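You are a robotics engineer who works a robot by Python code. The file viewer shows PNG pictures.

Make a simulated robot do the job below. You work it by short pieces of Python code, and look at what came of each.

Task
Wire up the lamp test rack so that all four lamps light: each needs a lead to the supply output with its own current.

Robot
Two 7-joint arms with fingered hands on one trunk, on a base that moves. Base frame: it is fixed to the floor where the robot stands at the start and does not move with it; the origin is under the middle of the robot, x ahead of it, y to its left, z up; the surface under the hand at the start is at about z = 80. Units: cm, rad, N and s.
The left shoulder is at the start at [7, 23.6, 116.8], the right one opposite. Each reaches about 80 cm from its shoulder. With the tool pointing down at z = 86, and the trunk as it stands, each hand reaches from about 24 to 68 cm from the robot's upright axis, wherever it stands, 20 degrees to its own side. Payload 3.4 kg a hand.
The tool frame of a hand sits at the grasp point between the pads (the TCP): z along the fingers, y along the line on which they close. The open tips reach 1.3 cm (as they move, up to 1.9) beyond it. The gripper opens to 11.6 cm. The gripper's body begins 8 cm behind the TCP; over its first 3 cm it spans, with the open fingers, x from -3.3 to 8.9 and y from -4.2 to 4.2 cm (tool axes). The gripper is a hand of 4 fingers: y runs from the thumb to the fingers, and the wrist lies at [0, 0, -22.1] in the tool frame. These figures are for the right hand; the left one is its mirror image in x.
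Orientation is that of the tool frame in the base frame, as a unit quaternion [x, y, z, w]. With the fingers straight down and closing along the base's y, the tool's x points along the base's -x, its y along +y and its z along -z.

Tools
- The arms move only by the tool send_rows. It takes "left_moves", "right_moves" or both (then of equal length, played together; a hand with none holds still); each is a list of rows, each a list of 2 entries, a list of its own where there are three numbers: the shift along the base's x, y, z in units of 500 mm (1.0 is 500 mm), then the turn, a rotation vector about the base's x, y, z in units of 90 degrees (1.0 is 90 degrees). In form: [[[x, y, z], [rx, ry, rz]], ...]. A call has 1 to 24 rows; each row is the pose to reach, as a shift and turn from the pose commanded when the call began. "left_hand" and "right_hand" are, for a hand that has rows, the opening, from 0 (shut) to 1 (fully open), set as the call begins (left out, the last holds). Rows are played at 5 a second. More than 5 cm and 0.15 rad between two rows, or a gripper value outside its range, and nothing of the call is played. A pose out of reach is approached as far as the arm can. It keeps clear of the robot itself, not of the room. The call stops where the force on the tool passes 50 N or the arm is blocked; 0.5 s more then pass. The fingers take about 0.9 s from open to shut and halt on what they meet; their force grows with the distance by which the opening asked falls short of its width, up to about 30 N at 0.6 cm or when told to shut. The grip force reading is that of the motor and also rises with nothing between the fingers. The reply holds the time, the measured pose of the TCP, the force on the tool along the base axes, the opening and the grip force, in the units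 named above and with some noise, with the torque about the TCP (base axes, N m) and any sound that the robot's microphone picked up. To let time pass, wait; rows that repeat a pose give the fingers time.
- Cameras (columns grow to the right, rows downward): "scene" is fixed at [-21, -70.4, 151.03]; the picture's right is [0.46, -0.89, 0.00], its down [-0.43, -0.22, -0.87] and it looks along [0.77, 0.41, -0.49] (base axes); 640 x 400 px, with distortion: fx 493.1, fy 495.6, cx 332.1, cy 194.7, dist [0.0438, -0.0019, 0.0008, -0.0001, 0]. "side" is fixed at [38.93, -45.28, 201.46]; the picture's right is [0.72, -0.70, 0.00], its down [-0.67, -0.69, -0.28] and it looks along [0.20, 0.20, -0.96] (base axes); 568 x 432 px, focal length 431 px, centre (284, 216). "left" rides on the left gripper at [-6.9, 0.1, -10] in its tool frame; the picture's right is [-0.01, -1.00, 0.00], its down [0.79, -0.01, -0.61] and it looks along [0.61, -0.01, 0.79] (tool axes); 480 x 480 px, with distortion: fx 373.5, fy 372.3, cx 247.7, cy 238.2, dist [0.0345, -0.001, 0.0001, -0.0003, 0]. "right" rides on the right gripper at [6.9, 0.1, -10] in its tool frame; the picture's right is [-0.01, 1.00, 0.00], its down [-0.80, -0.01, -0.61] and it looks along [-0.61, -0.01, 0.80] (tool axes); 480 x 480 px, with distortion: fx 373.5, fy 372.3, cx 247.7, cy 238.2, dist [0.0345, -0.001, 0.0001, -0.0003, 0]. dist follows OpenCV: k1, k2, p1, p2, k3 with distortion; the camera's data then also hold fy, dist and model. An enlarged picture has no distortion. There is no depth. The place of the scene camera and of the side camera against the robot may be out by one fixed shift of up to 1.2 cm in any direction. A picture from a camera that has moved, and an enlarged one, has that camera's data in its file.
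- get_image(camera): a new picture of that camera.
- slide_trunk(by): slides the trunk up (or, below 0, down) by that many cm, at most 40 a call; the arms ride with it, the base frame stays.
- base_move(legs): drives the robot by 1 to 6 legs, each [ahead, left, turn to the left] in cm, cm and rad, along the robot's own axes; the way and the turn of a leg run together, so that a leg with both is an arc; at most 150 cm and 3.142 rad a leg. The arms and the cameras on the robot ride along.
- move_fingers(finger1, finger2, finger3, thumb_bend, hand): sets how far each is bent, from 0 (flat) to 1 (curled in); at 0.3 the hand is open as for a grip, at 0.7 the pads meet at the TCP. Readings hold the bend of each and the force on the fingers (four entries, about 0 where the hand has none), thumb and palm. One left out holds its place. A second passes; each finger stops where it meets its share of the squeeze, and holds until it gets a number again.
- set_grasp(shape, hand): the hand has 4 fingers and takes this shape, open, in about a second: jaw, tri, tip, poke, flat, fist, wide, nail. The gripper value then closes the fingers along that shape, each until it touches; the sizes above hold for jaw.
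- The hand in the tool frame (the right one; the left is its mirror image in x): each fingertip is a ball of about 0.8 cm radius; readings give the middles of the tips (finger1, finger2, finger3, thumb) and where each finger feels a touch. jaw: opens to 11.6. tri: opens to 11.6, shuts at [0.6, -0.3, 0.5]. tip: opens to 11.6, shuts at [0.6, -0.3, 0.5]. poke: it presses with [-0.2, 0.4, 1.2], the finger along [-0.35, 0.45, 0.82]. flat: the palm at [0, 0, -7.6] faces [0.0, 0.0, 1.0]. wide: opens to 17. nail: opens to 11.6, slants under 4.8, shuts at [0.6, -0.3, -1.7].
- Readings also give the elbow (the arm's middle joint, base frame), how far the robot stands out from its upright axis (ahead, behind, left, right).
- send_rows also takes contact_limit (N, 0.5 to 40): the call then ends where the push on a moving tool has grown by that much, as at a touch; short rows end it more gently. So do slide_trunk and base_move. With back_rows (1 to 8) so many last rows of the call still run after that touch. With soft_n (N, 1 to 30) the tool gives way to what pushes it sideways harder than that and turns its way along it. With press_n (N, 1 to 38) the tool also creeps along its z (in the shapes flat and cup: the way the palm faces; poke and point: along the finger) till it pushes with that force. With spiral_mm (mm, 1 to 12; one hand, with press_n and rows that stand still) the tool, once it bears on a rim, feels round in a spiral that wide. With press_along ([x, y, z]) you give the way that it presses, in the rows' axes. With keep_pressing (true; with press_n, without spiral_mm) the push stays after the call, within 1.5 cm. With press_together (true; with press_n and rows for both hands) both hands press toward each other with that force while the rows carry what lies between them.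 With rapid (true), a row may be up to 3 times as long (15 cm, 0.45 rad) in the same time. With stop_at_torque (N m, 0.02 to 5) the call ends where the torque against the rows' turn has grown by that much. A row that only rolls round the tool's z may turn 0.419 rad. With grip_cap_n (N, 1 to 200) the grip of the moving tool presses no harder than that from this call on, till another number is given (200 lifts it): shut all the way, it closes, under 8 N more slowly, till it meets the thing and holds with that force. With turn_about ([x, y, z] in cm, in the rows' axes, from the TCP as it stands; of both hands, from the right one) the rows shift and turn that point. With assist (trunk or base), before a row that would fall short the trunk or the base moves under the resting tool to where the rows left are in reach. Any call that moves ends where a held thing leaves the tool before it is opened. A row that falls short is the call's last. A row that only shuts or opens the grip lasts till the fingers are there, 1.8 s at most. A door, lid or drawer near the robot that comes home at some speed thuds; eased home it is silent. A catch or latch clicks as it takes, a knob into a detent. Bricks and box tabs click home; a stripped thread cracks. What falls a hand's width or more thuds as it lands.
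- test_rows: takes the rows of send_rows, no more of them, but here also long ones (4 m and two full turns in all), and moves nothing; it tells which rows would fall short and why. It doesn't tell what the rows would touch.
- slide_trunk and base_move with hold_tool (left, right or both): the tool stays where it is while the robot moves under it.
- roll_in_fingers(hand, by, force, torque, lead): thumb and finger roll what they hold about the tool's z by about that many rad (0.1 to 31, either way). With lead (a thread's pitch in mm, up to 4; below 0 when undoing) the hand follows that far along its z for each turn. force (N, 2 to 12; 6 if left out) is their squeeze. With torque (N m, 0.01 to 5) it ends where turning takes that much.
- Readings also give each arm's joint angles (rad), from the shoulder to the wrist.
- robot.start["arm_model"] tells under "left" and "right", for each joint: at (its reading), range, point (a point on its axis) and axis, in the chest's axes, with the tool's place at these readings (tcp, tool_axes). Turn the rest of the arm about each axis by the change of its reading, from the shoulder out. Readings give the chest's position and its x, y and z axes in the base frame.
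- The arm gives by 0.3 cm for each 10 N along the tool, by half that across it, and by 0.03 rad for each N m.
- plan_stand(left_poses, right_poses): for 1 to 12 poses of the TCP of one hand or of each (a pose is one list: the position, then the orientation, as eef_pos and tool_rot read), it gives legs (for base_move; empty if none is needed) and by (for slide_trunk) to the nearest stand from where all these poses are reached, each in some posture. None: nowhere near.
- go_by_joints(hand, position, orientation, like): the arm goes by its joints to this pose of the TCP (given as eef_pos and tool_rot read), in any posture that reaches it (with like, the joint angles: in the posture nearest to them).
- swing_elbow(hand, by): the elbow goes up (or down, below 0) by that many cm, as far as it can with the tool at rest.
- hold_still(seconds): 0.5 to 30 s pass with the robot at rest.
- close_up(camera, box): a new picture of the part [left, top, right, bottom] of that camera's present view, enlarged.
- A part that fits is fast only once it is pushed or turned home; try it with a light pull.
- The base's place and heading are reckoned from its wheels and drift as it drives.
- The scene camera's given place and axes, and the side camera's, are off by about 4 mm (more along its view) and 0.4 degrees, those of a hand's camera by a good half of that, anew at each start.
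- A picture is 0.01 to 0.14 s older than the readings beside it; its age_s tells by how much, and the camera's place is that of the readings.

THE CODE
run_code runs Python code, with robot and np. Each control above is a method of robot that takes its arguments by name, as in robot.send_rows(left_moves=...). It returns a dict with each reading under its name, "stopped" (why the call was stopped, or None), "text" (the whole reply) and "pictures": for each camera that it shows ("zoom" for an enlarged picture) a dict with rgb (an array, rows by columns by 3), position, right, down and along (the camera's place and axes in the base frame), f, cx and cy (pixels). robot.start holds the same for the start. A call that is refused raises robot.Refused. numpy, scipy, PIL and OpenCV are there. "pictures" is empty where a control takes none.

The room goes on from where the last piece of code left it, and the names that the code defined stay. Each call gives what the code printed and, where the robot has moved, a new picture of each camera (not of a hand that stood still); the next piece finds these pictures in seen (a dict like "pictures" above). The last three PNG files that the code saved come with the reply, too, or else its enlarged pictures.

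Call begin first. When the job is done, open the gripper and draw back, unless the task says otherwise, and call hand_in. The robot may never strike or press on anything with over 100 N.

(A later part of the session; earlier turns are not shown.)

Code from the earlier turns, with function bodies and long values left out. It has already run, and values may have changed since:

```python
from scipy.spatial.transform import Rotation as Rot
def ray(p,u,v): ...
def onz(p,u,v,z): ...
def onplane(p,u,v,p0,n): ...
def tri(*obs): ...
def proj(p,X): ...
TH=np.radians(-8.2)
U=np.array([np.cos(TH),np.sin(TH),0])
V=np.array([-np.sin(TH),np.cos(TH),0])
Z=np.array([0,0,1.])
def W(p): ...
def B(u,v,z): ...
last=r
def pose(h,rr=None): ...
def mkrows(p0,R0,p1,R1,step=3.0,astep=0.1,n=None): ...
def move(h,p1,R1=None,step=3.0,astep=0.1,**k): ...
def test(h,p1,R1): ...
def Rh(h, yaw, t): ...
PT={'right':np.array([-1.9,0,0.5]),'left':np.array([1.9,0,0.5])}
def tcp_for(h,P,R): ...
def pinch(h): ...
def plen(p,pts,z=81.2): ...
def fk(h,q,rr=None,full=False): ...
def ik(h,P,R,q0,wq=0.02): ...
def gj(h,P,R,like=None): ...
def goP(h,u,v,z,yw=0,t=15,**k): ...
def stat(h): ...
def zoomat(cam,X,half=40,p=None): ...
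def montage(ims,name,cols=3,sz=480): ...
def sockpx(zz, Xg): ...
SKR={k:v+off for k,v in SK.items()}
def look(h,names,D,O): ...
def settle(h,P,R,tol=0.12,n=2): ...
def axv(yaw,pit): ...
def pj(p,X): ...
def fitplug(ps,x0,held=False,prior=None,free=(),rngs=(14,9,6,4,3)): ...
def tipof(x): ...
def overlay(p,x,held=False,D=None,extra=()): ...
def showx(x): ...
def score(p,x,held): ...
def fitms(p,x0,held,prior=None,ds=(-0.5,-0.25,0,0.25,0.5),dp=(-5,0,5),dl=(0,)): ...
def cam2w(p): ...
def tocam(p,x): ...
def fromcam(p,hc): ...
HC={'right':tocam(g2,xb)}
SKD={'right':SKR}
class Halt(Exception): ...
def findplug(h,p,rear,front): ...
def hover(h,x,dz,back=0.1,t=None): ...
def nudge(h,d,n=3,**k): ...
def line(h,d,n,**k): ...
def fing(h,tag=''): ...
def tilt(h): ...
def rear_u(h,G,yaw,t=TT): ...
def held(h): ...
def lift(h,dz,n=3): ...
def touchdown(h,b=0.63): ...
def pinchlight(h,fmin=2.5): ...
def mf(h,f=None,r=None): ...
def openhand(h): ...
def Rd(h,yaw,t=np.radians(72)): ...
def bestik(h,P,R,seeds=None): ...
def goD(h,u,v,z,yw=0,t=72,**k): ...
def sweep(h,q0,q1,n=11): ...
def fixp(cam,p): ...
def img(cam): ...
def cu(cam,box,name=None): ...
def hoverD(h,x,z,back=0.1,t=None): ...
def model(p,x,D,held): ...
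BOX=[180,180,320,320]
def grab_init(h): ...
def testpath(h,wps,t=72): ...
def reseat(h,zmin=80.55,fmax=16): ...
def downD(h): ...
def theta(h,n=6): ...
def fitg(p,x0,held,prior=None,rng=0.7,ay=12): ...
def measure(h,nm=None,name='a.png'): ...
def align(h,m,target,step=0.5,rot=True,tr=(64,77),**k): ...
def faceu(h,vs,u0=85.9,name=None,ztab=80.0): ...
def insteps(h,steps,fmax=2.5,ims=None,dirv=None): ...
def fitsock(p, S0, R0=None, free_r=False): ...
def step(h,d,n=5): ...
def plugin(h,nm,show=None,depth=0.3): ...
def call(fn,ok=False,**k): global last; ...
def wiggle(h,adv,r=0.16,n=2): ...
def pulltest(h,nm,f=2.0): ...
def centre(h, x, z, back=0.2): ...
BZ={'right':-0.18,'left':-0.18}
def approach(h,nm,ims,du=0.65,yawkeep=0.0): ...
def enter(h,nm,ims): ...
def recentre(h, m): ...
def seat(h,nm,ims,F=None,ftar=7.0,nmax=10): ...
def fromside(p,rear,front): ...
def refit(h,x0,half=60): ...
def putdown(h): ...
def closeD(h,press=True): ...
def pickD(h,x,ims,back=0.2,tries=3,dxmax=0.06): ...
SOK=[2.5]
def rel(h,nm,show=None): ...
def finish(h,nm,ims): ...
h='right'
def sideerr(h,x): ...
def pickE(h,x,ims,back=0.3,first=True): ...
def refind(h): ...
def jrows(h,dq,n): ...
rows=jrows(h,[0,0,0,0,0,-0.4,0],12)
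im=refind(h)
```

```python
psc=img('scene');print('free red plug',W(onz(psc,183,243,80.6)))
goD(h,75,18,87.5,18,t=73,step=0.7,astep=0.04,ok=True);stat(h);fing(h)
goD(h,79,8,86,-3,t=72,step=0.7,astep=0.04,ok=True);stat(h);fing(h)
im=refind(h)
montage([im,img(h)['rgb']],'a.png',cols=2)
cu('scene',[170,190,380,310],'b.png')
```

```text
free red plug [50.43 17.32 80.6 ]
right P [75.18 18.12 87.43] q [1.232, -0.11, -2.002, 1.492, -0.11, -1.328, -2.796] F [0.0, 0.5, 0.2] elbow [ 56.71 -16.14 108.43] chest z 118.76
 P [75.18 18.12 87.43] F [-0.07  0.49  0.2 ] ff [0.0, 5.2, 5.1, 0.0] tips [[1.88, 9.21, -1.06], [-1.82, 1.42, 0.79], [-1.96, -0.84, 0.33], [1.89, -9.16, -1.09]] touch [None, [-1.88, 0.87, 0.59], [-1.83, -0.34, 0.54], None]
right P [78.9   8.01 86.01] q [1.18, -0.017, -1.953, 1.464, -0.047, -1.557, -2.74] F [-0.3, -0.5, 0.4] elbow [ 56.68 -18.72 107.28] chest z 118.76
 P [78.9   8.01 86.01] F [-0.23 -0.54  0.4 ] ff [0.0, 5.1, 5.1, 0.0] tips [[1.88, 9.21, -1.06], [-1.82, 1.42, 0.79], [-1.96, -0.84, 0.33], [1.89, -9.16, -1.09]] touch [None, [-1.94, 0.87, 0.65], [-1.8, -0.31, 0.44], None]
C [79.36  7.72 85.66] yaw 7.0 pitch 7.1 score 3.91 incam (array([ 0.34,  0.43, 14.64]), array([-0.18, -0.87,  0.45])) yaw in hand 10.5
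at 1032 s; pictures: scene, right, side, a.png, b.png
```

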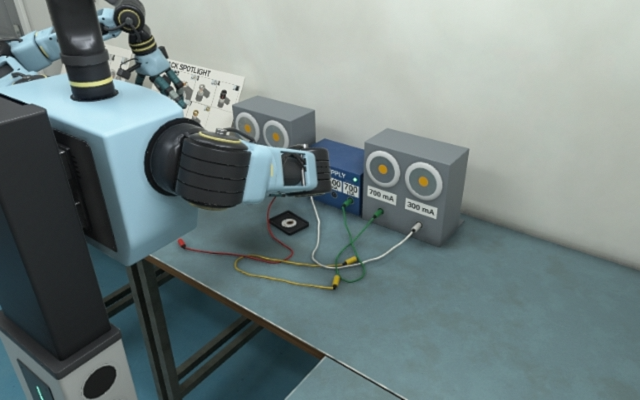

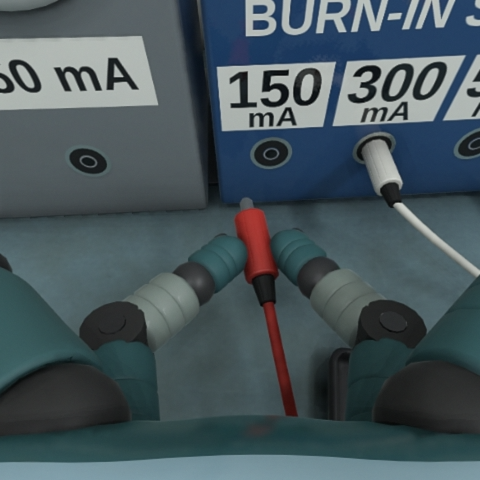

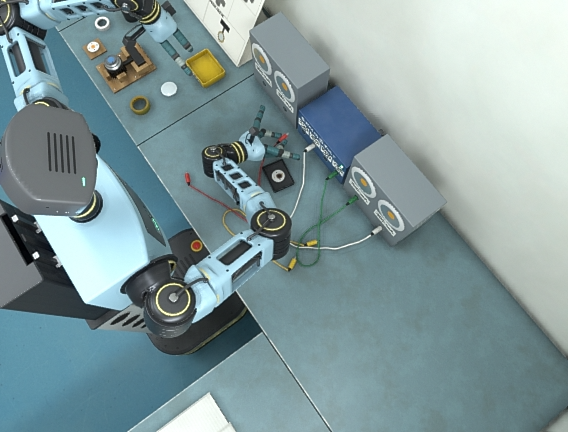

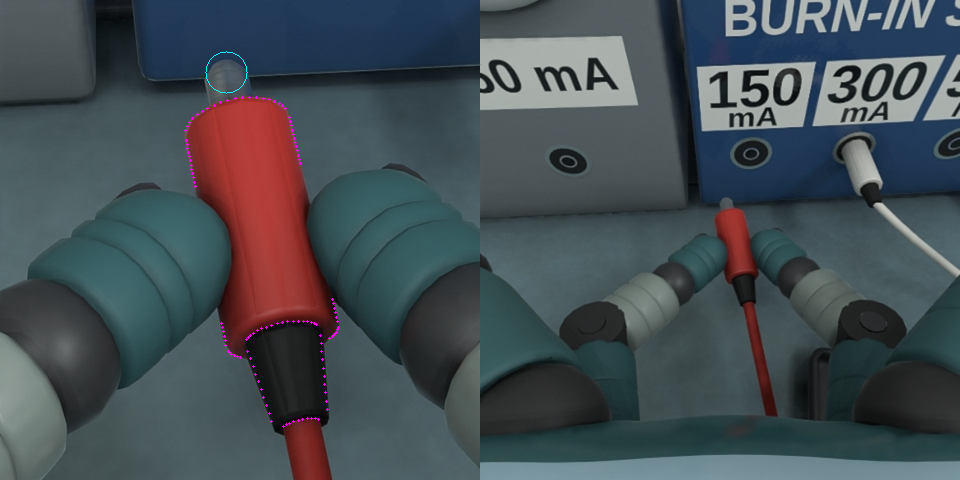

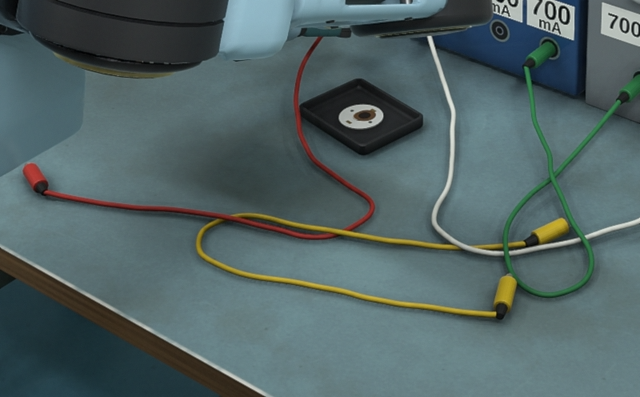

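```python
def approach(h,nm,ims,du=0.65,yawkeep=0.0,pitchkeep=1.5):
    m=rel(h,nm)
    p,R=pose(h);dR=Rot.from_rotvec(Z*(TH+np.radians(yawkeep)-m['x'][3]))
    t=np.degrees(np.arccos(-(dR*R).apply([0,0,1])[2]));dp=np.clip(np.degrees(m['x'][4])-pitchkeep,t-77,t-64)
    dR=Rot.from_rotvec(V*np.radians(dp))*dR
    move(h,m['S']-U*1.3-Z*BZ[h]+dR.apply(p-m['tip']),dR*R,step=0.5,astep=0.04)
    for i in range(6):
        m=rel(h,nm);e=m['d']-[du,0,BZ[h]]
        if np.hypot(e[1],e[2])<0.06 and abs(e[0])<0.15: break
        step(h,e*(1 if i<2 else 0.8))
    m=rel(h,nm,ims);print('P',W(pinch(h)),'tilt %.1f'%tilt(h));tipsW(h);return m
def tipsW(h):
    p,R=pose(h);print('fingertips',[np.round(W(p+R.apply(t)),1).tolist() for t in last[h+'_fingertips']])
SOK[0]=3.4;nm='S150'
goD(h,81,6.5,84.8,-6,t=70,step=0.6,astep=0.04,ok=True)
m=measure(h,nm);SKR[nm]=m['S'];SKR[nm][2]=84.28
ims=[]
m=approach(h,nm,ims,yawkeep=3.5,pitchkeep=3.5);stat(h)
m,F=enter(h,nm,ims)
montage(ims,'a.png',cols=2)
```

```text
C [81.41  6.12 84.31] yaw 4.3 pitch 5.6 tip [83.68  6.29 84.53] score 3.97 incam [ 0.34  0.43 14.65] [-0.18 -0.88  0.45]
socket seen [86.    6.36 84.19] dia 1.72
socket - tip [ 2.32  0.06 -0.34]
rel [ 2.35  0.06 -0.37] S [86.02  6.35 84.16] e 0.22 yaw 4.3 pitch 5.6 score 4.0 incam [ 0.34  0.43 14.64]
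rel [ 1.31  0.   -0.22] S [86.1   6.41 84.3 ] e 0.20 yaw 3.8 pitch 3.6 score 4.0 incam [ 0.34  0.43 14.62]
  step [ 0.66  0.   -0.04] F [-0.02 -0.28  0.06] ff [5.2, 5.2] dx -0.01 []
rel [ 0.66  0.03 -0.15] S [85.95  6.45 84.22] e 0.21 yaw 4.1 pitch 3.8 score 3.9 incam [ 0.33  0.43 14.65]
rel [ 0.66  0.03 -0.15] S [85.95  6.45 84.22] e 0.23 yaw 4.1 pitch 3.8 score 3.9 incam [ 0.33  0.43 14.65]
P [82.76  6.44 84.51] tilt 66.9
fingertips [[81.7, -2.7, 88.6], [82.9, 5.0, 84.5], [82.7, 7.3, 84.5], [83.8, 15.5, 88.6]]
right P [82.76  6.44 84.51] q [1.178, -0.021, -1.901, 1.316, 0.033, -1.435, -2.775] F [0.3, -0.5, -1.1] elbow [ 56.78 -18.69 107.4 ] chest z 118.76
  step [0.15 0.   0.  ] F [ 0.49  0.16 -0.13] ff [5.1, 5.2] dx -0.01 []
rel [ 0.5   0.02 -0.17] S [86.03  6.31 84.23] e 0.19 yaw 4.1 pitch 3.8 score 3.8 incam [ 0.33  0.43 14.64]
  step [0.15 0.01 0.01] F [-0.12 -0.39 -0.08] ff [5.2, 5.1] dx 0.02 []
rel [ 0.34  0.01 -0.19] S [85.92  6.3  84.24] e 0.21 yaw 4.0 pitch 3.7 score 3.8 incam [ 0.34  0.43 14.65]
  step [0.15 0.   0.  ] F [ 0.12  0.02 -0.38] ff [5.2, 5.1] dx 0.02 []
rel [ 0.17 -0.01 -0.16] S [86.08  6.26 84.25] e 0.20 yaw 4.1 pitch 2.7 score 3.8 incam [ 0.34  0.44 14.66]
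  step [0.15 0.   0.  ] F [-0.94 -0.64  0.01] ff [5.4, 5.1] dx -0.04 []
rel [ 0.1  -0.01 -0.15] S [86.04  6.32 84.36] e 0.22 yaw 3.6 pitch 2.0 score 3.8 incam [ 0.37  0.45 14.65]
  step [0.15 0.   0.  ] F [-1.41  0.12 -0.26] ff [3.4, 3.6] dx 0.05 []
rel [ 0.05 -0.06 -0.21] S [86.05  6.3  84.24] e 0.21 yaw -6.3 pitch 1.9 score 2.3 incam [-0.04  0.54 14.6 ]
  step [0.15 0.   0.  ] F [-1.95 -1.01 -0.43] ff [6.6, 5.2] dx 0.09 []
rel [-0.04  0.01 -0.16] S [86.09  6.39 84.36] e 0.18 yaw -0.1 pitch 5.4 score 3.9 incam [ 0.23  0.65 14.73]
at 1043 s; pictures: scene, right, side, a.png
```

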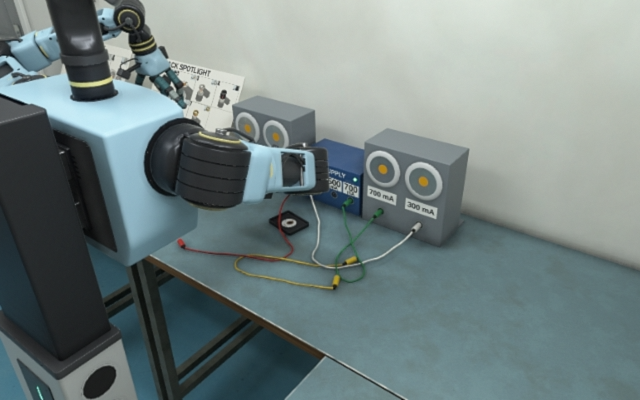

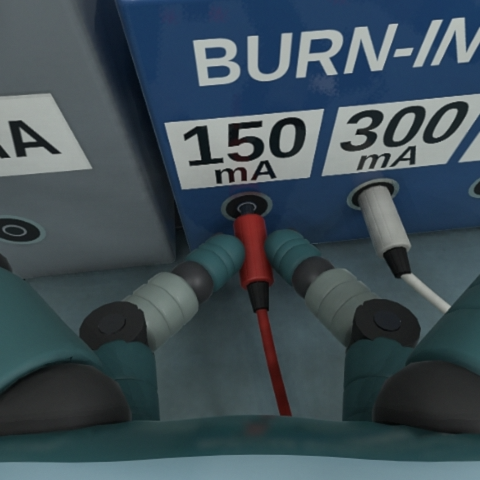

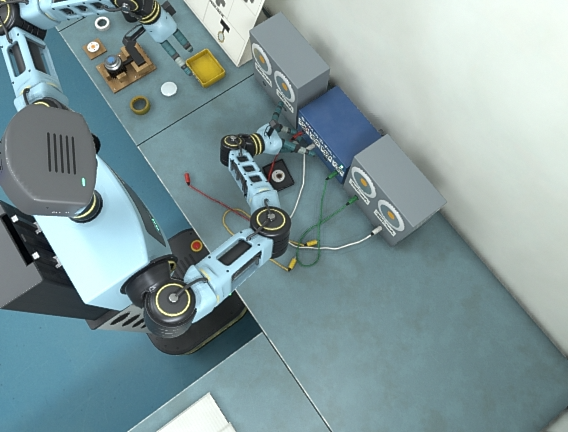

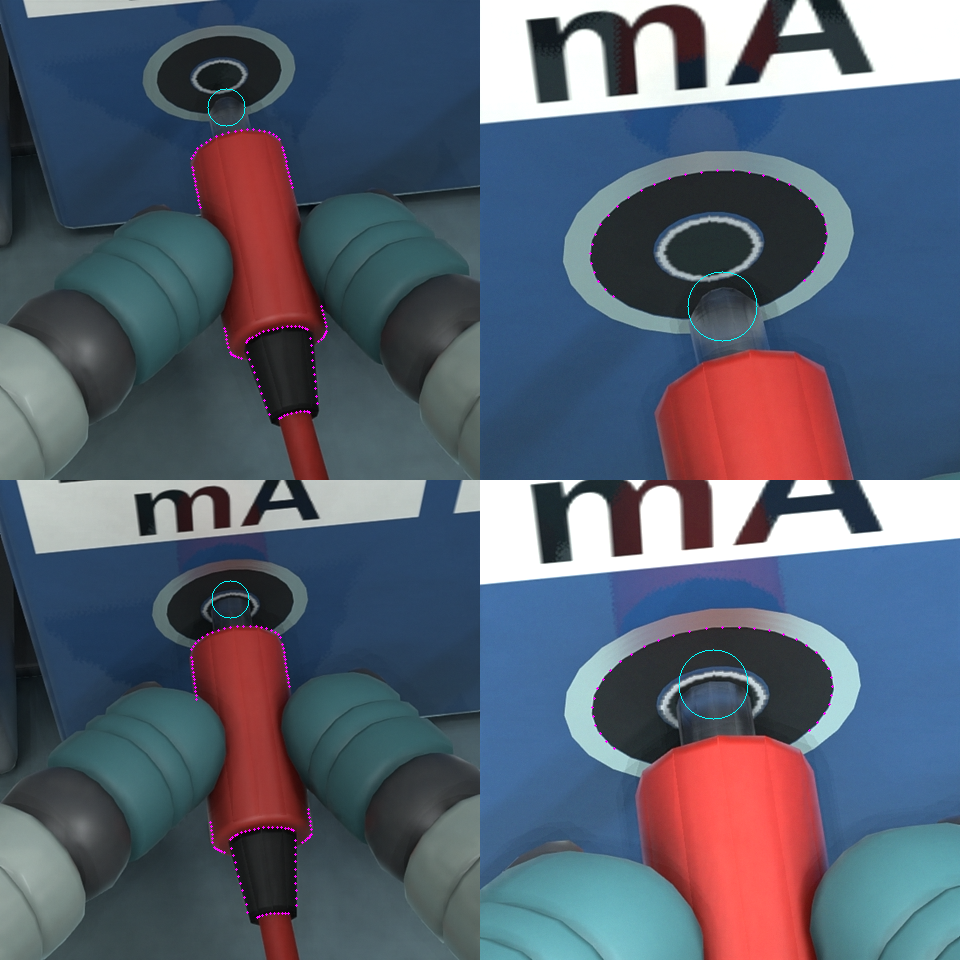

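```python
mf(h,0.75);fing(h);m=rel(h,nm)
def swivel(h,dyaw,dtilt,n=6):
    p,R=pose(h);dR=Rot.from_rotvec(Z*np.radians(dyaw))*Rot.from_rotvec(-V*np.radians(dtilt));c=R.apply(PT[h]);rows=[]
    for i in list(range(1,n+1))+[n,n]:
        r=Rot.from_rotvec(dR.as_rotvec()*i/n);rows.append([list(map(float,(c-r.apply(c))/50)),list(map(float,r.as_rotvec()/(np.pi/2)))])
    call('send_rows',ok=True,**{h+'_moves':rows});fing(h);tipsW(h)
swivel(h,3.5,3.0);m=rel(h,nm)
F=step(h,recentre(h,m));ims=[];m=rel(h,nm,ims)
montage(ims,'a.png',cols=2)
```

```text
P [83.73  6.66 84.65] F [-1.57 -0.88  0.06] ff [0.0, 7.2, 5.9, 0.1] tips [[1.88, 9.21, -1.06], [-1.94, 1.54, 0.68], [-1.92, -0.73, 0.26], [1.89, -9.16, -1.09]] touch [None, [-1.99, 0.79, 0.62], [-1.95, -0.34, 0.55], None]
rel [-0.04  0.   -0.16] S [86.09  6.39 84.36] e 0.21 yaw 1.6 pitch 5.6 score 3.8 incam [ 0.3   0.67 14.71]
 P [83.51  6.58 84.67] F [-2.33 -1.2   0.02] ff [0.1, 7.6, 5.7, 0.1] tips [[1.88, 9.21, -1.06], [-1.94, 1.54, 0.68], [-1.92, -0.73, 0.26], [1.89, -9.16, -1.09]] touch [None, [-2.05, 0.79, 0.69], [-1.97, -0.33, 0.38], None]
fingertips [[82.8, -2.6, 88.7], [83.6, 5.0, 84.6], [83.3, 7.3, 84.7], [83.8, 15.7, 88.8]]
rel [-0.05  0.01 -0.14] S [86.11  6.5  84.26] e 0.22 yaw 3.7 pitch 7.4 score 3.7 incam [ 0.32  0.7  14.72]
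  step [0.   0.13 0.2 ] F [-2.2  -1.75 -0.84] ff [7.5, 5.5] dx 0.08 []
rel [-0.09  0.   -0.12] S [85.95  6.4  84.26] e 0.22 yaw 2.2 pitch 2.5 score 3.6 incam [ 0.34  0.76 14.75]
at 1046 s; pictures: scene, side, a.png
```

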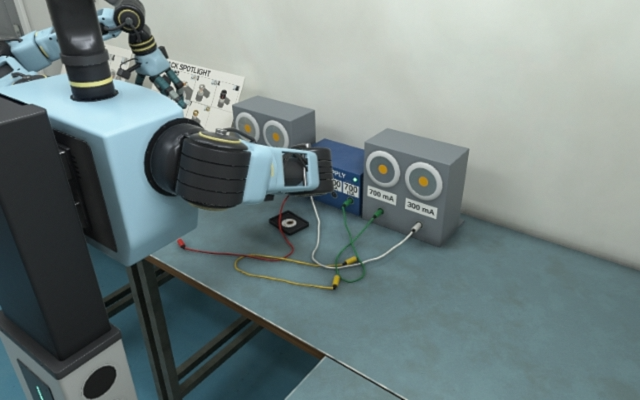

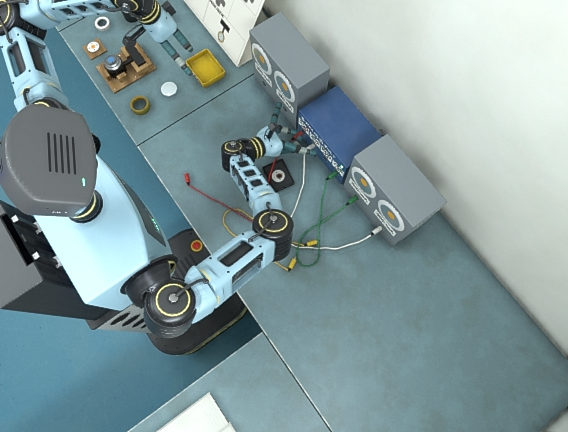

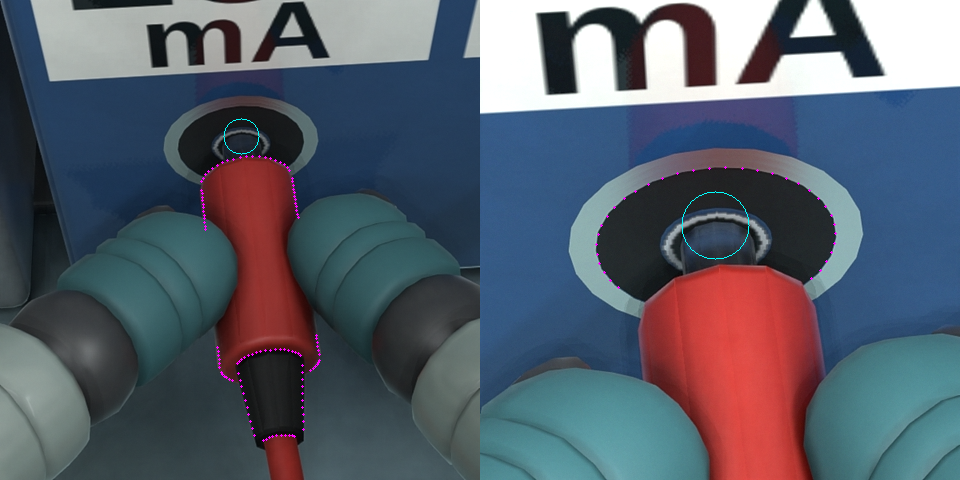

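```python
ims=[]
m,sn=seat(h,nm,ims,F,ftar=7.0);tipsW(h);fing(h)
montage(ims,'a.png',cols=2)
```

```text
wiggle 0.22 F [-1.89 -1.66  0.14] ff [7.1, 5.5] dx 0.23
rel [-0.12 -0.01 -0.13] S [86.03  6.37 84.23] e 0.21 yaw 0.1 pitch 6.2 score 3.5 incam [ 0.39  0.87 14.77]
  step [ 0.   -0.02  0.18] F [-1.06 -0.72 -0.34] ff [0.1, 0.1] dx nan []
  wiggle 0.22 F [ 0.27 -0.05  0.04] ff [0.0, 0.0] dx nan
rel [-1.04 -0.44 -0.28] S [85.96  6.4  84.35] e 0.22 yaw 11.5 pitch 15.9 score 1.8 incam [ 0.39  0.87 14.77]
slipped
rel [-1.04 -0.44 -0.29] S [85.96  6.4  84.35] e 0.23 yaw 11.5 pitch 16.0 score 1.8 incam [ 0.39  0.87 14.77]
snapped False
fingertips [[83.3, -2.5, 89.1], [84.0, 5.8, 85.1], [83.7, 6.9, 85.3], [84.3, 15.8, 89.3]]
 P [84.1   6.68 85.09] F [ 0.27 -0.05  0.04] ff [0.0, 0.0, 0.0, 0.0] tips [[1.88, 9.21, -1.06], [-1.95, 0.91, 0.44], [-1.87, -0.19, 0.01], [1.89, -9.16, -1.09]] touch None
at 1056 s; pictures: scene, right, side, a.png
```

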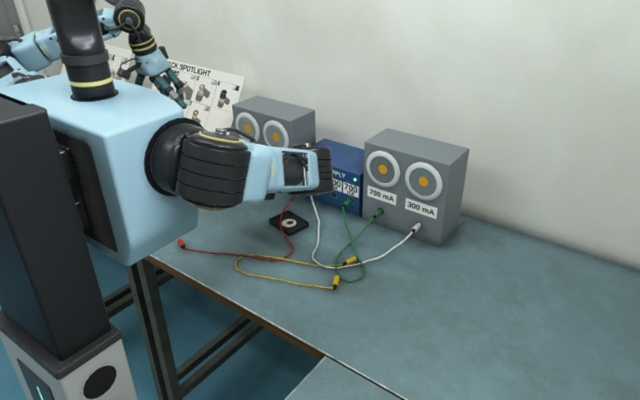

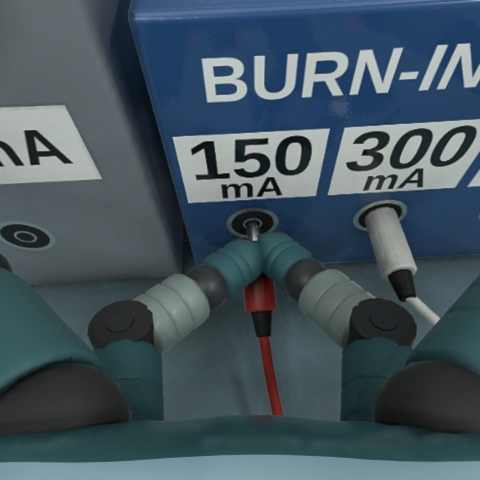

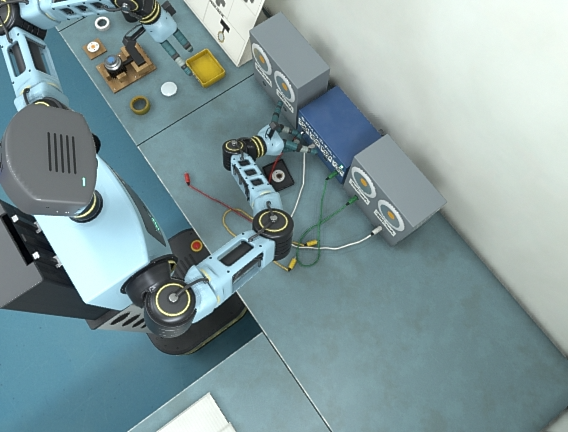

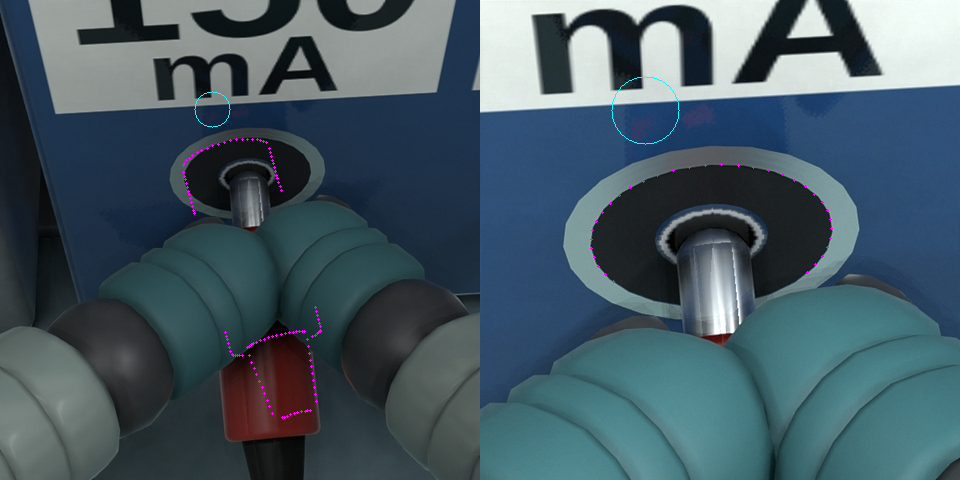

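```python
mf(h,0.61);fing(h)
line(h,-U*1.2,3,ok=True);call('hold_still',seconds=0.5)
p=img(h);S=SKR[nm];best=None
g=zoomat(h,S-U*2.2-Z*1.0,75,p)
for pit in (10,20,30,40):
    a=axv(TH,np.radians(pit));x0=np.r_[S-a*2.3,TH,np.radians(pit)]
    x,s=fitg(g,x0,False,None,rng=0.6,ay=8);print(pit,showx(x),round(s,2),'tip',W(tipof(x)))
    if best is None or s>best[1]: best=(x,s)
x=best[0]
montage([p['rgb'],overlay(g,x)],'a.png',cols=2)
cu('scene',[270,170,330,215],'b.png')
```

```text
P [84.09  6.69 85.09] F [-0.03  0.05 -0.16] ff [0.0, 0.0, 0.1, 0.0] tips [[1.88, 9.21, -1.06], [-1.91, 2.04, 0.48], [-1.92, -2.01, 0.51], [1.89, -9.16, -1.09]] touch None
10 C [83.71  6.31 83.69] yaw 2.2 pitch 25.8 3.85 tip [85.77  6.39 84.68]
20 C [83.71  6.31 83.69] yaw 2.2 pitch 25.8 3.84 tip [85.77  6.39 84.69]
30 C [83.71  6.31 83.69] yaw 2.2 pitch 25.7 3.84 tip [85.77  6.39 84.68]
40 C [83.71  6.31 83.69] yaw 2.2 pitch 25.8 3.85 tip [85.77  6.39 84.68]
at 1058 s; pictures: scene, right, side, a.png, b.png
```

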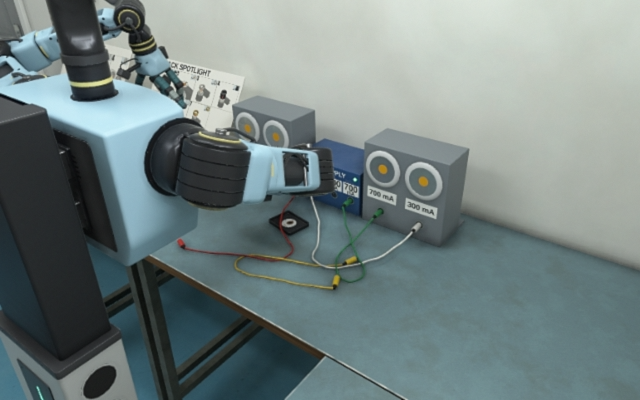

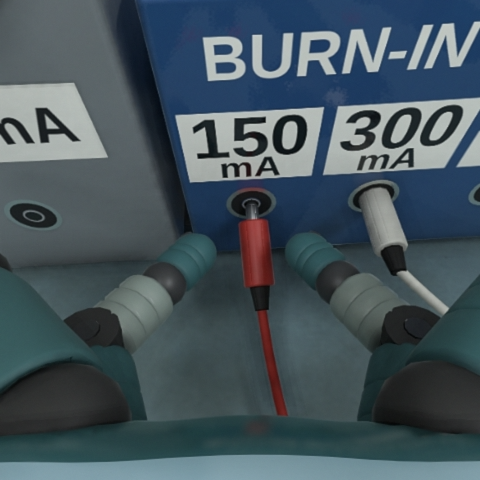

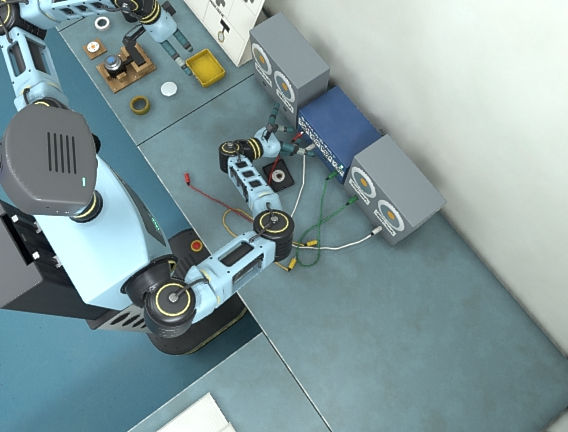

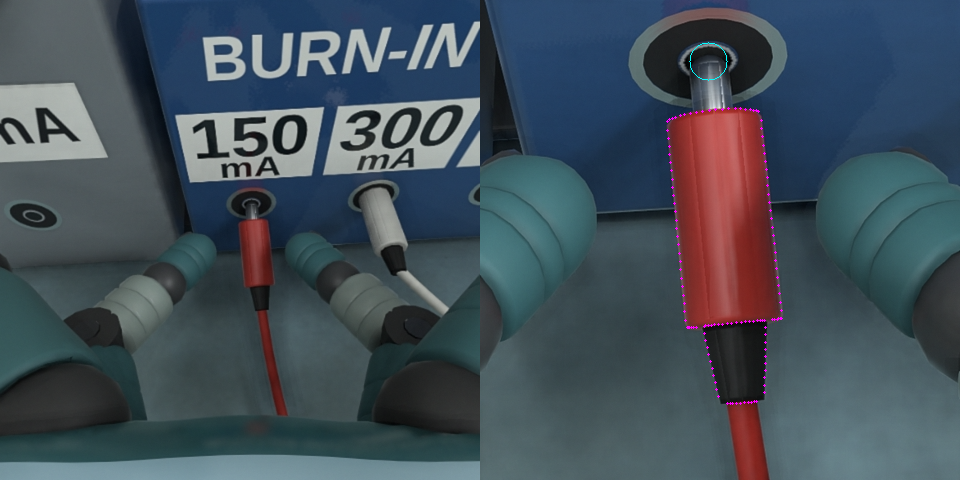

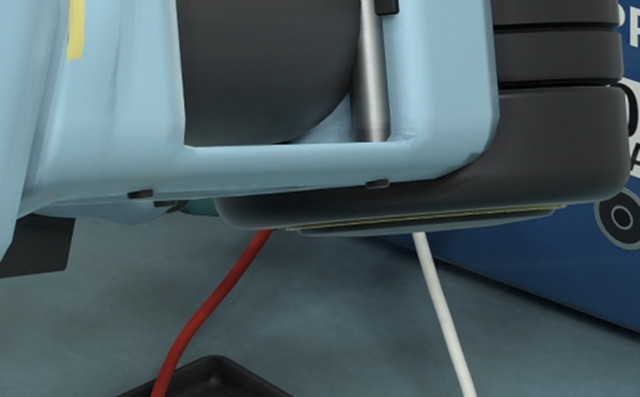

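```python
def hang(h,nm,x0):
    p=img(h);g=zoomat(h,x0[:3]+U*0.3,80,p);x,s=fitg(g,x0,False,None,rng=0.4,ay=4)
    zz=zoomat(h,SKD[h][nm],42,p);S,e,_=fitsock(zz,SKD[h][nm]);S=S+g['position']-zz['position']
    o=g['position'];tip=tipof(x);ts=np.linspace(0.9,1.1,201)
    k=ts[np.argmin([np.linalg.norm(o+(tip-o)*t-S) for t in ts])]
    C=o+(x[:3]-o)*k;Pc=o+np.array([g['right'],g['down'],g['along']]).T@PCAM[h]
    print(showx(x),'score %.1f'%s,'k %.3f'%k,'tip-S',W(o+(tip-o)*k-S),'C-P',W(C-Pc))
    return x,C,Pc,overlay(g,x)
g0=cu(h,BOX);PCAM={h:np.array([g0['right'],g0['down'],g0['along']])@(pinch(h)-g0['position'])};print(PCAM)
x,C,Pc,im=hang(h,nm,x)
G=C-0.35*axv(x[3],x[4])+Z*0.1
step(h,W(G-Pc)+[0,0,0.8]);x,C,Pc,im=hang(h,nm,x)
for i in range(3):
    G=C-0.35*axv(x[3],x[4])+Z*0.1;e=W(G-Pc)
    if np.linalg.norm(e)<0.07: break
    step(h,e);x,C,Pc,im=hang(h,nm,x)
print(tocam(g0,x) if False else '');montage([img(h)['rgb'],im],'a.png',cols=2)
```

```text
{'right': array([ 0.07,  0.65, 14.24])}
C [83.71  6.31 83.69] yaw 2.2 pitch 25.9 score 3.8 k 1.027 tip-S [-0.    0.    0.01] C-P [ 0.97 -0.35 -1.76]
  step [ 0.65 -0.36 -1.02] F [ 0.24 -0.04 -0.16] ff [0.0, 0.0] dx nan []
C [83.75  6.35 83.7 ] yaw 2.2 pitch 24.9 score 3.6 k 1.027 tip-S [-0.01  0.    0.  ] C-P [ 0.31 -0.02 -0.59]
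  step [-0.   -0.04 -0.64] F [-0.07 -0.11  0.17] ff [0.0, 0.0] dx nan []
C [83.73  6.32 83.67] yaw 2.1 pitch 24.9 score 3.7 k 1.025 tip-S [-0.   -0.   -0.01] C-P [ 0.35 -0.06  0.06]
  step [ 0.03 -0.07  0.01] F [0.05 0.06 0.11] ff [0.0, 0.0] dx nan []
C [83.62  6.39 83.68] yaw 2.0 pitch 24.5 score 3.6 k 1.026 tip-S [-0.01 -0.01 -0.01] C-P [0.25 0.09 0.03]
  step [-0.07  0.07 -0.02] F [-0.01  0.08 -0.1 ] ff [0.0, 0.1] dx nan []
C [83.72  6.34 83.6 ] yaw 2.0 pitch 24.9 score 3.7 k 1.025 tip-S [-0.01 -0.01 -0.  ] C-P [ 0.39  0.03 -0.  ]
at 1062 s; pictures: scene, right, side, a.png
```

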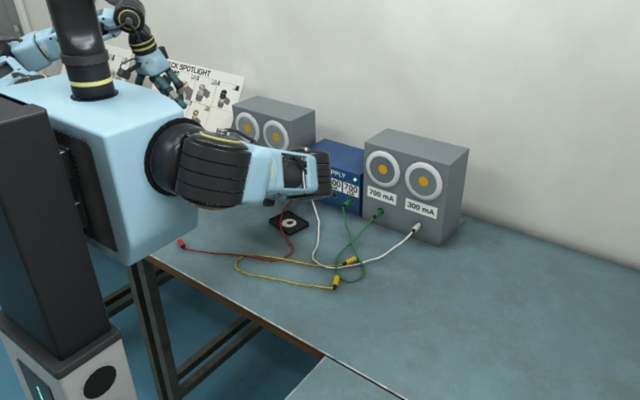

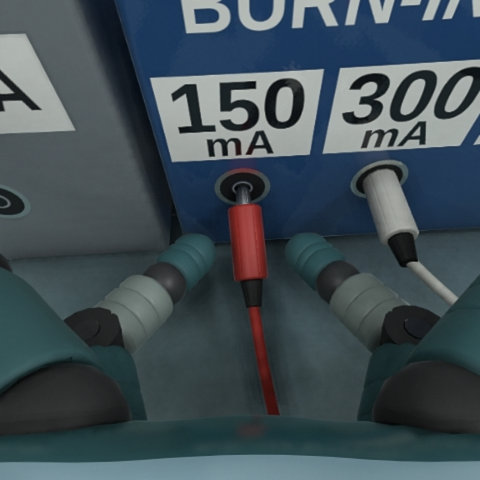

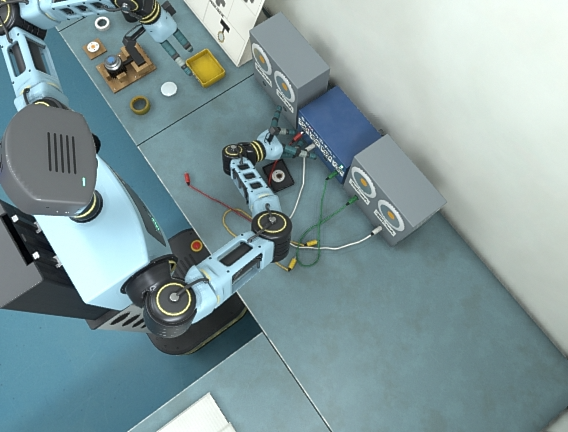

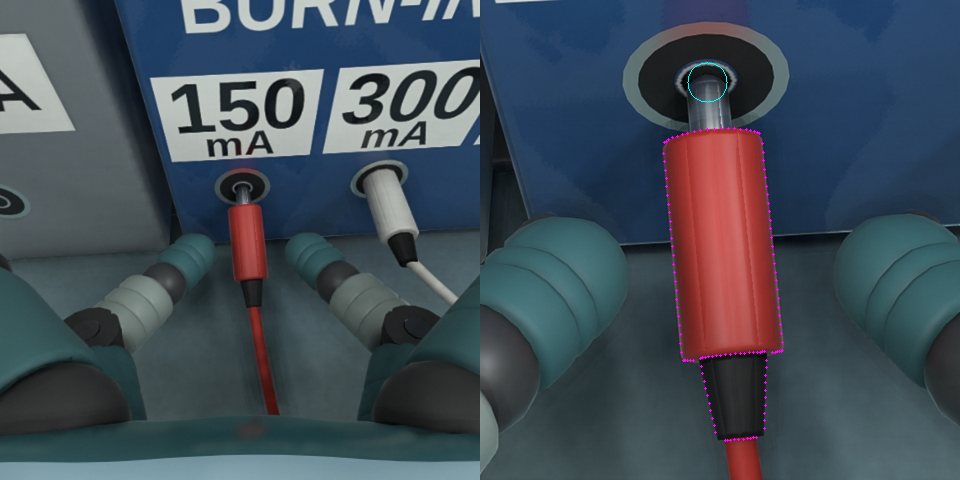

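```python
step(h,[0.02,0.0,-0.08])
mf(h,0.64);fing(h)
mf(h,0.665);fing(h)
mf(h,0.69);fing(h)
dx=theta(h,4)
g=cu(h,BOX);x2,s=fitg(g,x,True,rng=0.6,ay=10);HC[h]=tocam(g,x2);print(showx(x2),s,HC[h])
montage([img(h)['rgb'],overlay(g,x2,True)],'a.png',cols=2)
```

```text
step [ 0.02  0.   -0.08] F [ 0.25  0.18 -0.15] ff [0.0, 0.0] dx nan []
 P [83.46  6.33 83.34] F [-0.01 -0.02  0.21] ff [0.1, 0.1, 0.0, 0.0] tips [[1.88, 9.21, -1.06], [-1.92, 1.71, 0.47], [-1.89, -1.69, 0.5], [1.89, -9.16, -1.09]] touch None
 P [83.46  6.33 83.34] F [-0.18  0.11  0.14] ff [0.0, 0.1, 0.2, 0.0] tips [[1.88, 9.21, -1.06], [-1.88, 1.34, 0.5], [-1.87, -1.36, 0.52], [1.89, -9.16, -1.09]] touch None
 P [83.4   6.34 83.33] F [-0.94  0.32 -0.26] ff [0.1, 8.4, 8.8, 0.0] tips [[1.88, 9.21, -1.06], [-1.92, 1.19, 0.58], [-1.89, -1.21, 0.65], [1.89, -9.16, -1.09]] touch [None, [-1.79, 0.65, 0.5], [-1.8, -0.61, 0.58], None]
contact below tips by -0.12 (-12 deg) z 0.53 ff [8.7, 8.9]
C [83.68  6.24 83.53] yaw 4.1 pitch 26.4 3.6374298794605684 (array([ 0.04,  0.23, 14.04]), array([-0.12, -0.99,  0.12]))
at 1068 s; pictures: scene, side, a.png
```

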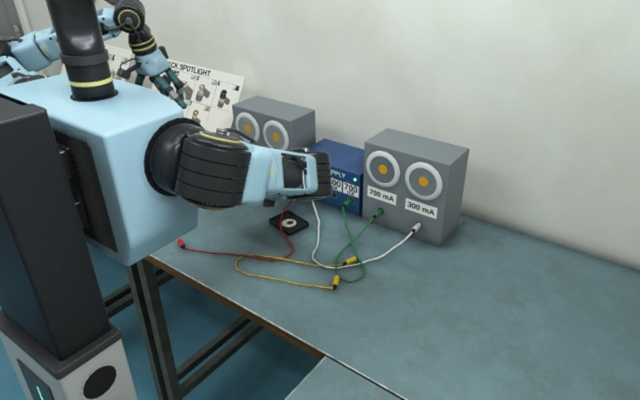

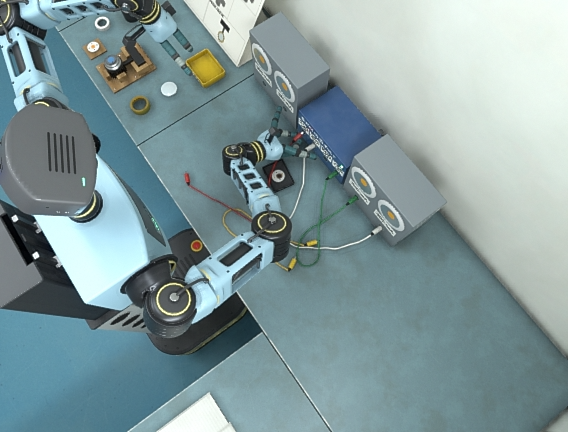

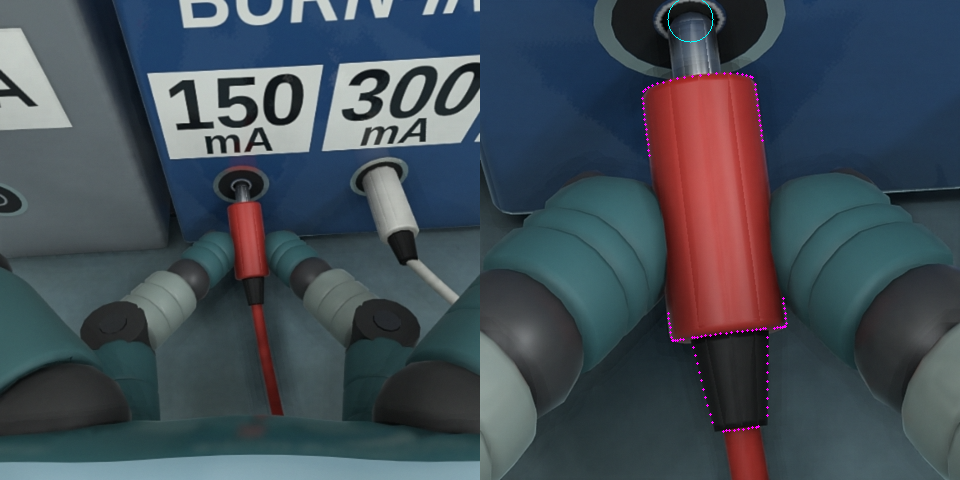

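```python
ims=[]
for i in range(7):
    m=rel(h,nm);pt=m['x'][4]
    if pt<np.radians(4): break
    dp=min(np.radians(5),pt-np.radians(2))
    F=step(h,[-2.7*np.sin(pt-dp/2)*dp+0.02,0,2.7*np.cos(pt)*dp])
    if not held(h) or abs(F[2])>3: break
m=rel(h,nm,ims);theta(h,3);tipsW(h)
montage(ims,'a.png',cols=2)
```

```text
rel [ 0.25 -0.   -0.3 ] S [85.96  6.38 84.26] e 0.24 yaw 4.1 pitch 26.5 score 3.7 incam [ 0.03  0.23 14.04]
  step [-0.08  0.    0.21] F [-2.22  0.4  -1.3 ] ff [8.8, 8.9] dx -0.08 []
rel [ 0.18 -0.   -0.24] S [85.99  6.45 84.21] e 0.24 yaw 2.8 pitch 20.9 score 3.8 incam [ 0.04  0.25 14.11]
  step [-0.05  0.    0.22] F [-0.67 -0.07 -1.42] ff [8.6, 9.1] dx -0.09 []
rel [ 0.15 -0.   -0.21] S [85.95  6.41 84.34] e 0.24 yaw 3.2 pitch 16.2 score 3.8 incam [ 0.04  0.25 14.18]
  step [-0.04  0.    0.23] F [-1.69  0.02 -2.31] ff [8.7, 8.8] dx -0.06 []
rel [ 0.13 -0.   -0.2 ] S [86.06  6.39 84.26] e 0.22 yaw 2.0 pitch 10.4 score 3.7 incam [ 0.04  0.25 14.21]
  step [-0.01  0.    0.23] F [-1.53 -0.02 -2.17] ff [8.8, 8.9] dx -0.10 []
rel [ 0.09 -0.   -0.17] S [86.03  6.41 84.21] e 0.18 yaw 1.1 pitch 5.7 score 3.8 incam [ 0.05  0.26 14.26]
  step [0.01 0.   0.17] F [-2.26  0.67 -1.64] ff [8.7, 9.3] dx -0.12 []
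rel [ 0.12  0.   -0.21] S [86.07  6.38 84.3 ] e 0.22 yaw 1.8 pitch -0.8 score 3.9 incam [ 0.05  0.27 14.21]
rel [ 0.12  0.   -0.21] S [86.07  6.38 84.3 ] e 0.22 yaw 1.9 pitch -0.8 score 3.8 incam [ 0.05  0.27 14.21]
contact below tips by -0.09 (-9 deg) z 0.56 ff [8.9, 9.4]
fingertips [[82.6, -2.8, 88.4], [83.4, 5.2, 84.4], [83.6, 7.6, 84.4], [83.7, 15.6, 88.6]]
at 1075 s; pictures: scene, right, side, a.png
```

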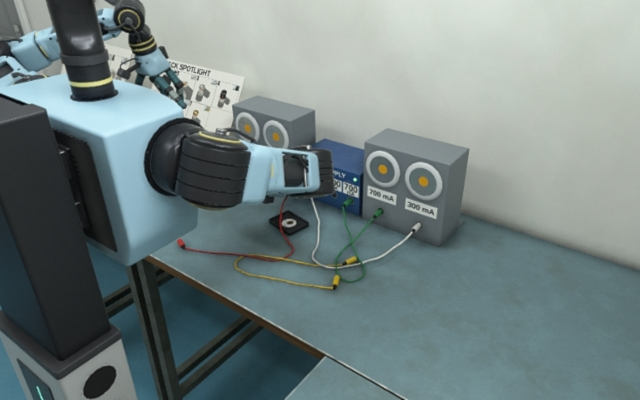

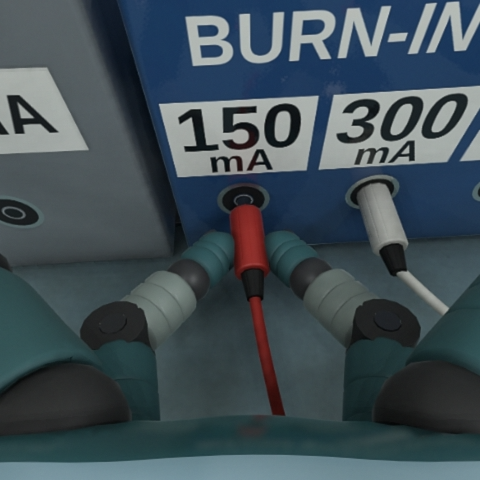

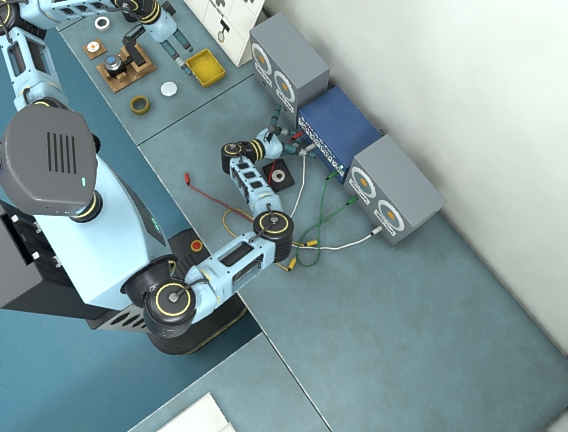

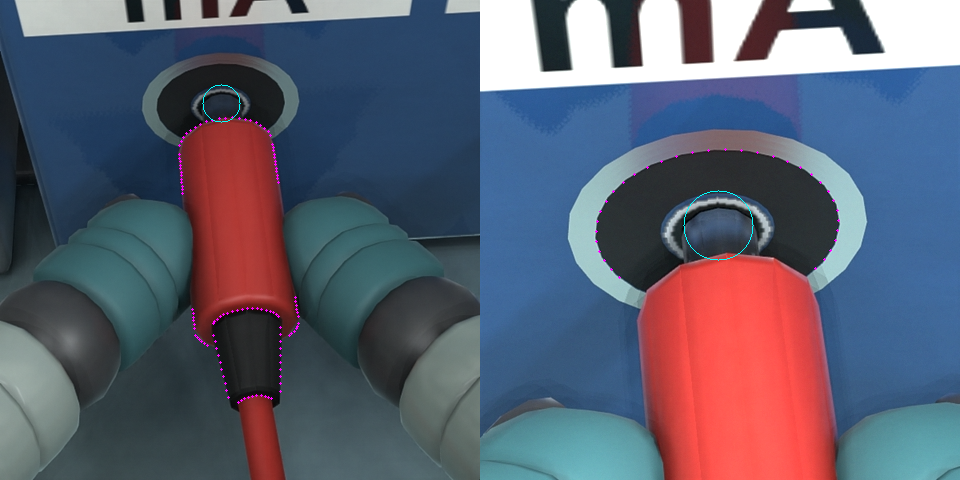

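```python
def dxnow(h):
    t=last.get(h+'_touch');return np.mean([abs(t[1][0]),abs(t[2][0])])-1.9 if t and t[1] and t[2] else np.nan
def seat(h,nm,ims,F=None,ftar=7.0,nmax=10):
    if F is None: F=step(h,[0,0,0])
    snapped=False;y0=HC[h][0][1]
    for i in range(nmax):
        F=wiggle(h,float(np.clip((ftar+F[0])/20,0.02,0.22)),r=0.15,n=2)
        snapped|=('heard' in last)
        m=rel(h,nm)
        if m['d'][0]<-0.62 and snapped: break
        if abs(HC[h][0][1]-y0)>0.5 or not held(h): print('slipped');break
        if not abs(dxnow(h))<0.19: print('contact crept');break
        c=recentre(h,m)
        if c[2]*dxnow(h)>0 and abs(dxnow(h))>0.08: c[2]=0
        if np.linalg.norm(c)>0.08: F=step(h,c);snapped|=('heard' in last)
    m=rel(h,nm,ims);print('snapped',snapped);return m,snapped
ims=[]
F=step(h,[0.05,0.03,-0.07])
m,sn=seat(h,nm,ims,F,ftar=7.3);tipsW(h);fing(h)
montage(ims,'a.png',cols=2)
```

```text
step [ 0.05  0.03 -0.07] F [-2.37  0.08 -2.26] ff [8.7, 9.3] dx -0.10 []
  wiggle 0.22 F [-2.68  0.14 -1.25] ff [8.7, 9.1] dx -0.10
rel [-0.04 -0.   -0.2 ] S [86.1   6.44 84.25] e 0.22 yaw 1.6 pitch 1.0 score 3.8 incam [ 0.06  0.29 14.17]
  wiggle 0.22 F [-5.32 -0.1  -1.69] ff [9.5, 9.5] dx -0.11
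rel [-0.19 -0.   -0.18] S [86.04  6.43 84.3 ] e 0.22 yaw 1.4 pitch 0.4 score 3.7 incam [ 0.07  0.32 14.19]
  wiggle 0.10 F [-3.45 -0.19 -1.36] ff [9.2, 9.0] dx -0.13
rel [-0.26 -0.01 -0.25] S [86.02  6.39 84.28] e 0.21 yaw 0.5 pitch 0.7 score 3.5 incam [ 0.08  0.3  14.16]
  wiggle 0.19 F [-7.52 -0.37 -1.47] ff [10.0, 9.8] dx -0.10
rel [-0.35 -0.   -0.24] S [86.01  6.34 84.22] e 0.21 yaw 0.5 pitch 2.4 score 3.5 incam [ 0.09  0.35 14.14]
  wiggle 0.02 F [-5.06 -0.01 -1.33] ff [9.2, 9.5] dx -0.08
rel [-0.41 -0.01 -0.22] S [86.01  6.34 84.22] e 0.24 yaw 1.2 pitch 1.0 score 3.7 incam [ 0.08  0.35 14.11]
  wiggle 0.11 F [-5.64  1.13 -1.36] ff [9.1, 9.8] dx -0.09
rel [-0.51 -0.   -0.18] S [86.03  6.4  84.14] e 0.23 yaw 1.4 pitch -0.6 score 3.8 incam [ 0.09  0.38 14.12]
SOUND ['heard: snap']
  wiggle 0.08 F [-5.57 -0.06 -1.65] ff [9.2, 9.3] dx -0.10
rel [-0.61 -0.01 -0.16] S [86.    6.42 84.11] e 0.21 yaw 1.0 pitch -0.7 score 3.7 incam [ 0.08  0.39 14.12]
  wiggle 0.09 F [-3.42  0.68 -1.87] ff [8.8, 9.5] dx -0.09
rel [-0.68 -0.03 -0.52] S [85.99  6.42 84.11] e 0.23 yaw 1.6 pitch 3.8 score 3.4 incam [ 0.07  0.29 13.99]
rel [-0.69 -0.02 -0.52] S [86.    6.42 84.1 ] e 0.23 yaw 1.6 pitch 4.0 score 3.5 incam [ 0.07  0.29 14.01]
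snapped True
fingertips [[83.6, -2.9, 88.5], [84.4, 5.1, 84.4], [84.4, 7.5, 84.5], [84.6, 15.5, 88.6]]
 P [84.35  6.33 84.46] F [-3.42  0.68 -1.87] ff [0.0, 8.8, 9.5, 0.0] tips [[1.88, 9.21, -1.06], [-1.92, 1.19, 0.58], [-1.84, -1.18, 0.46], [1.89, -9.16, -1.09]] touch [None, [-1.76, 0.59, 0.55], [-1.86, -0.55, 0.51], None]
at 1109 s; pictures: scene, right, side, a.png
```

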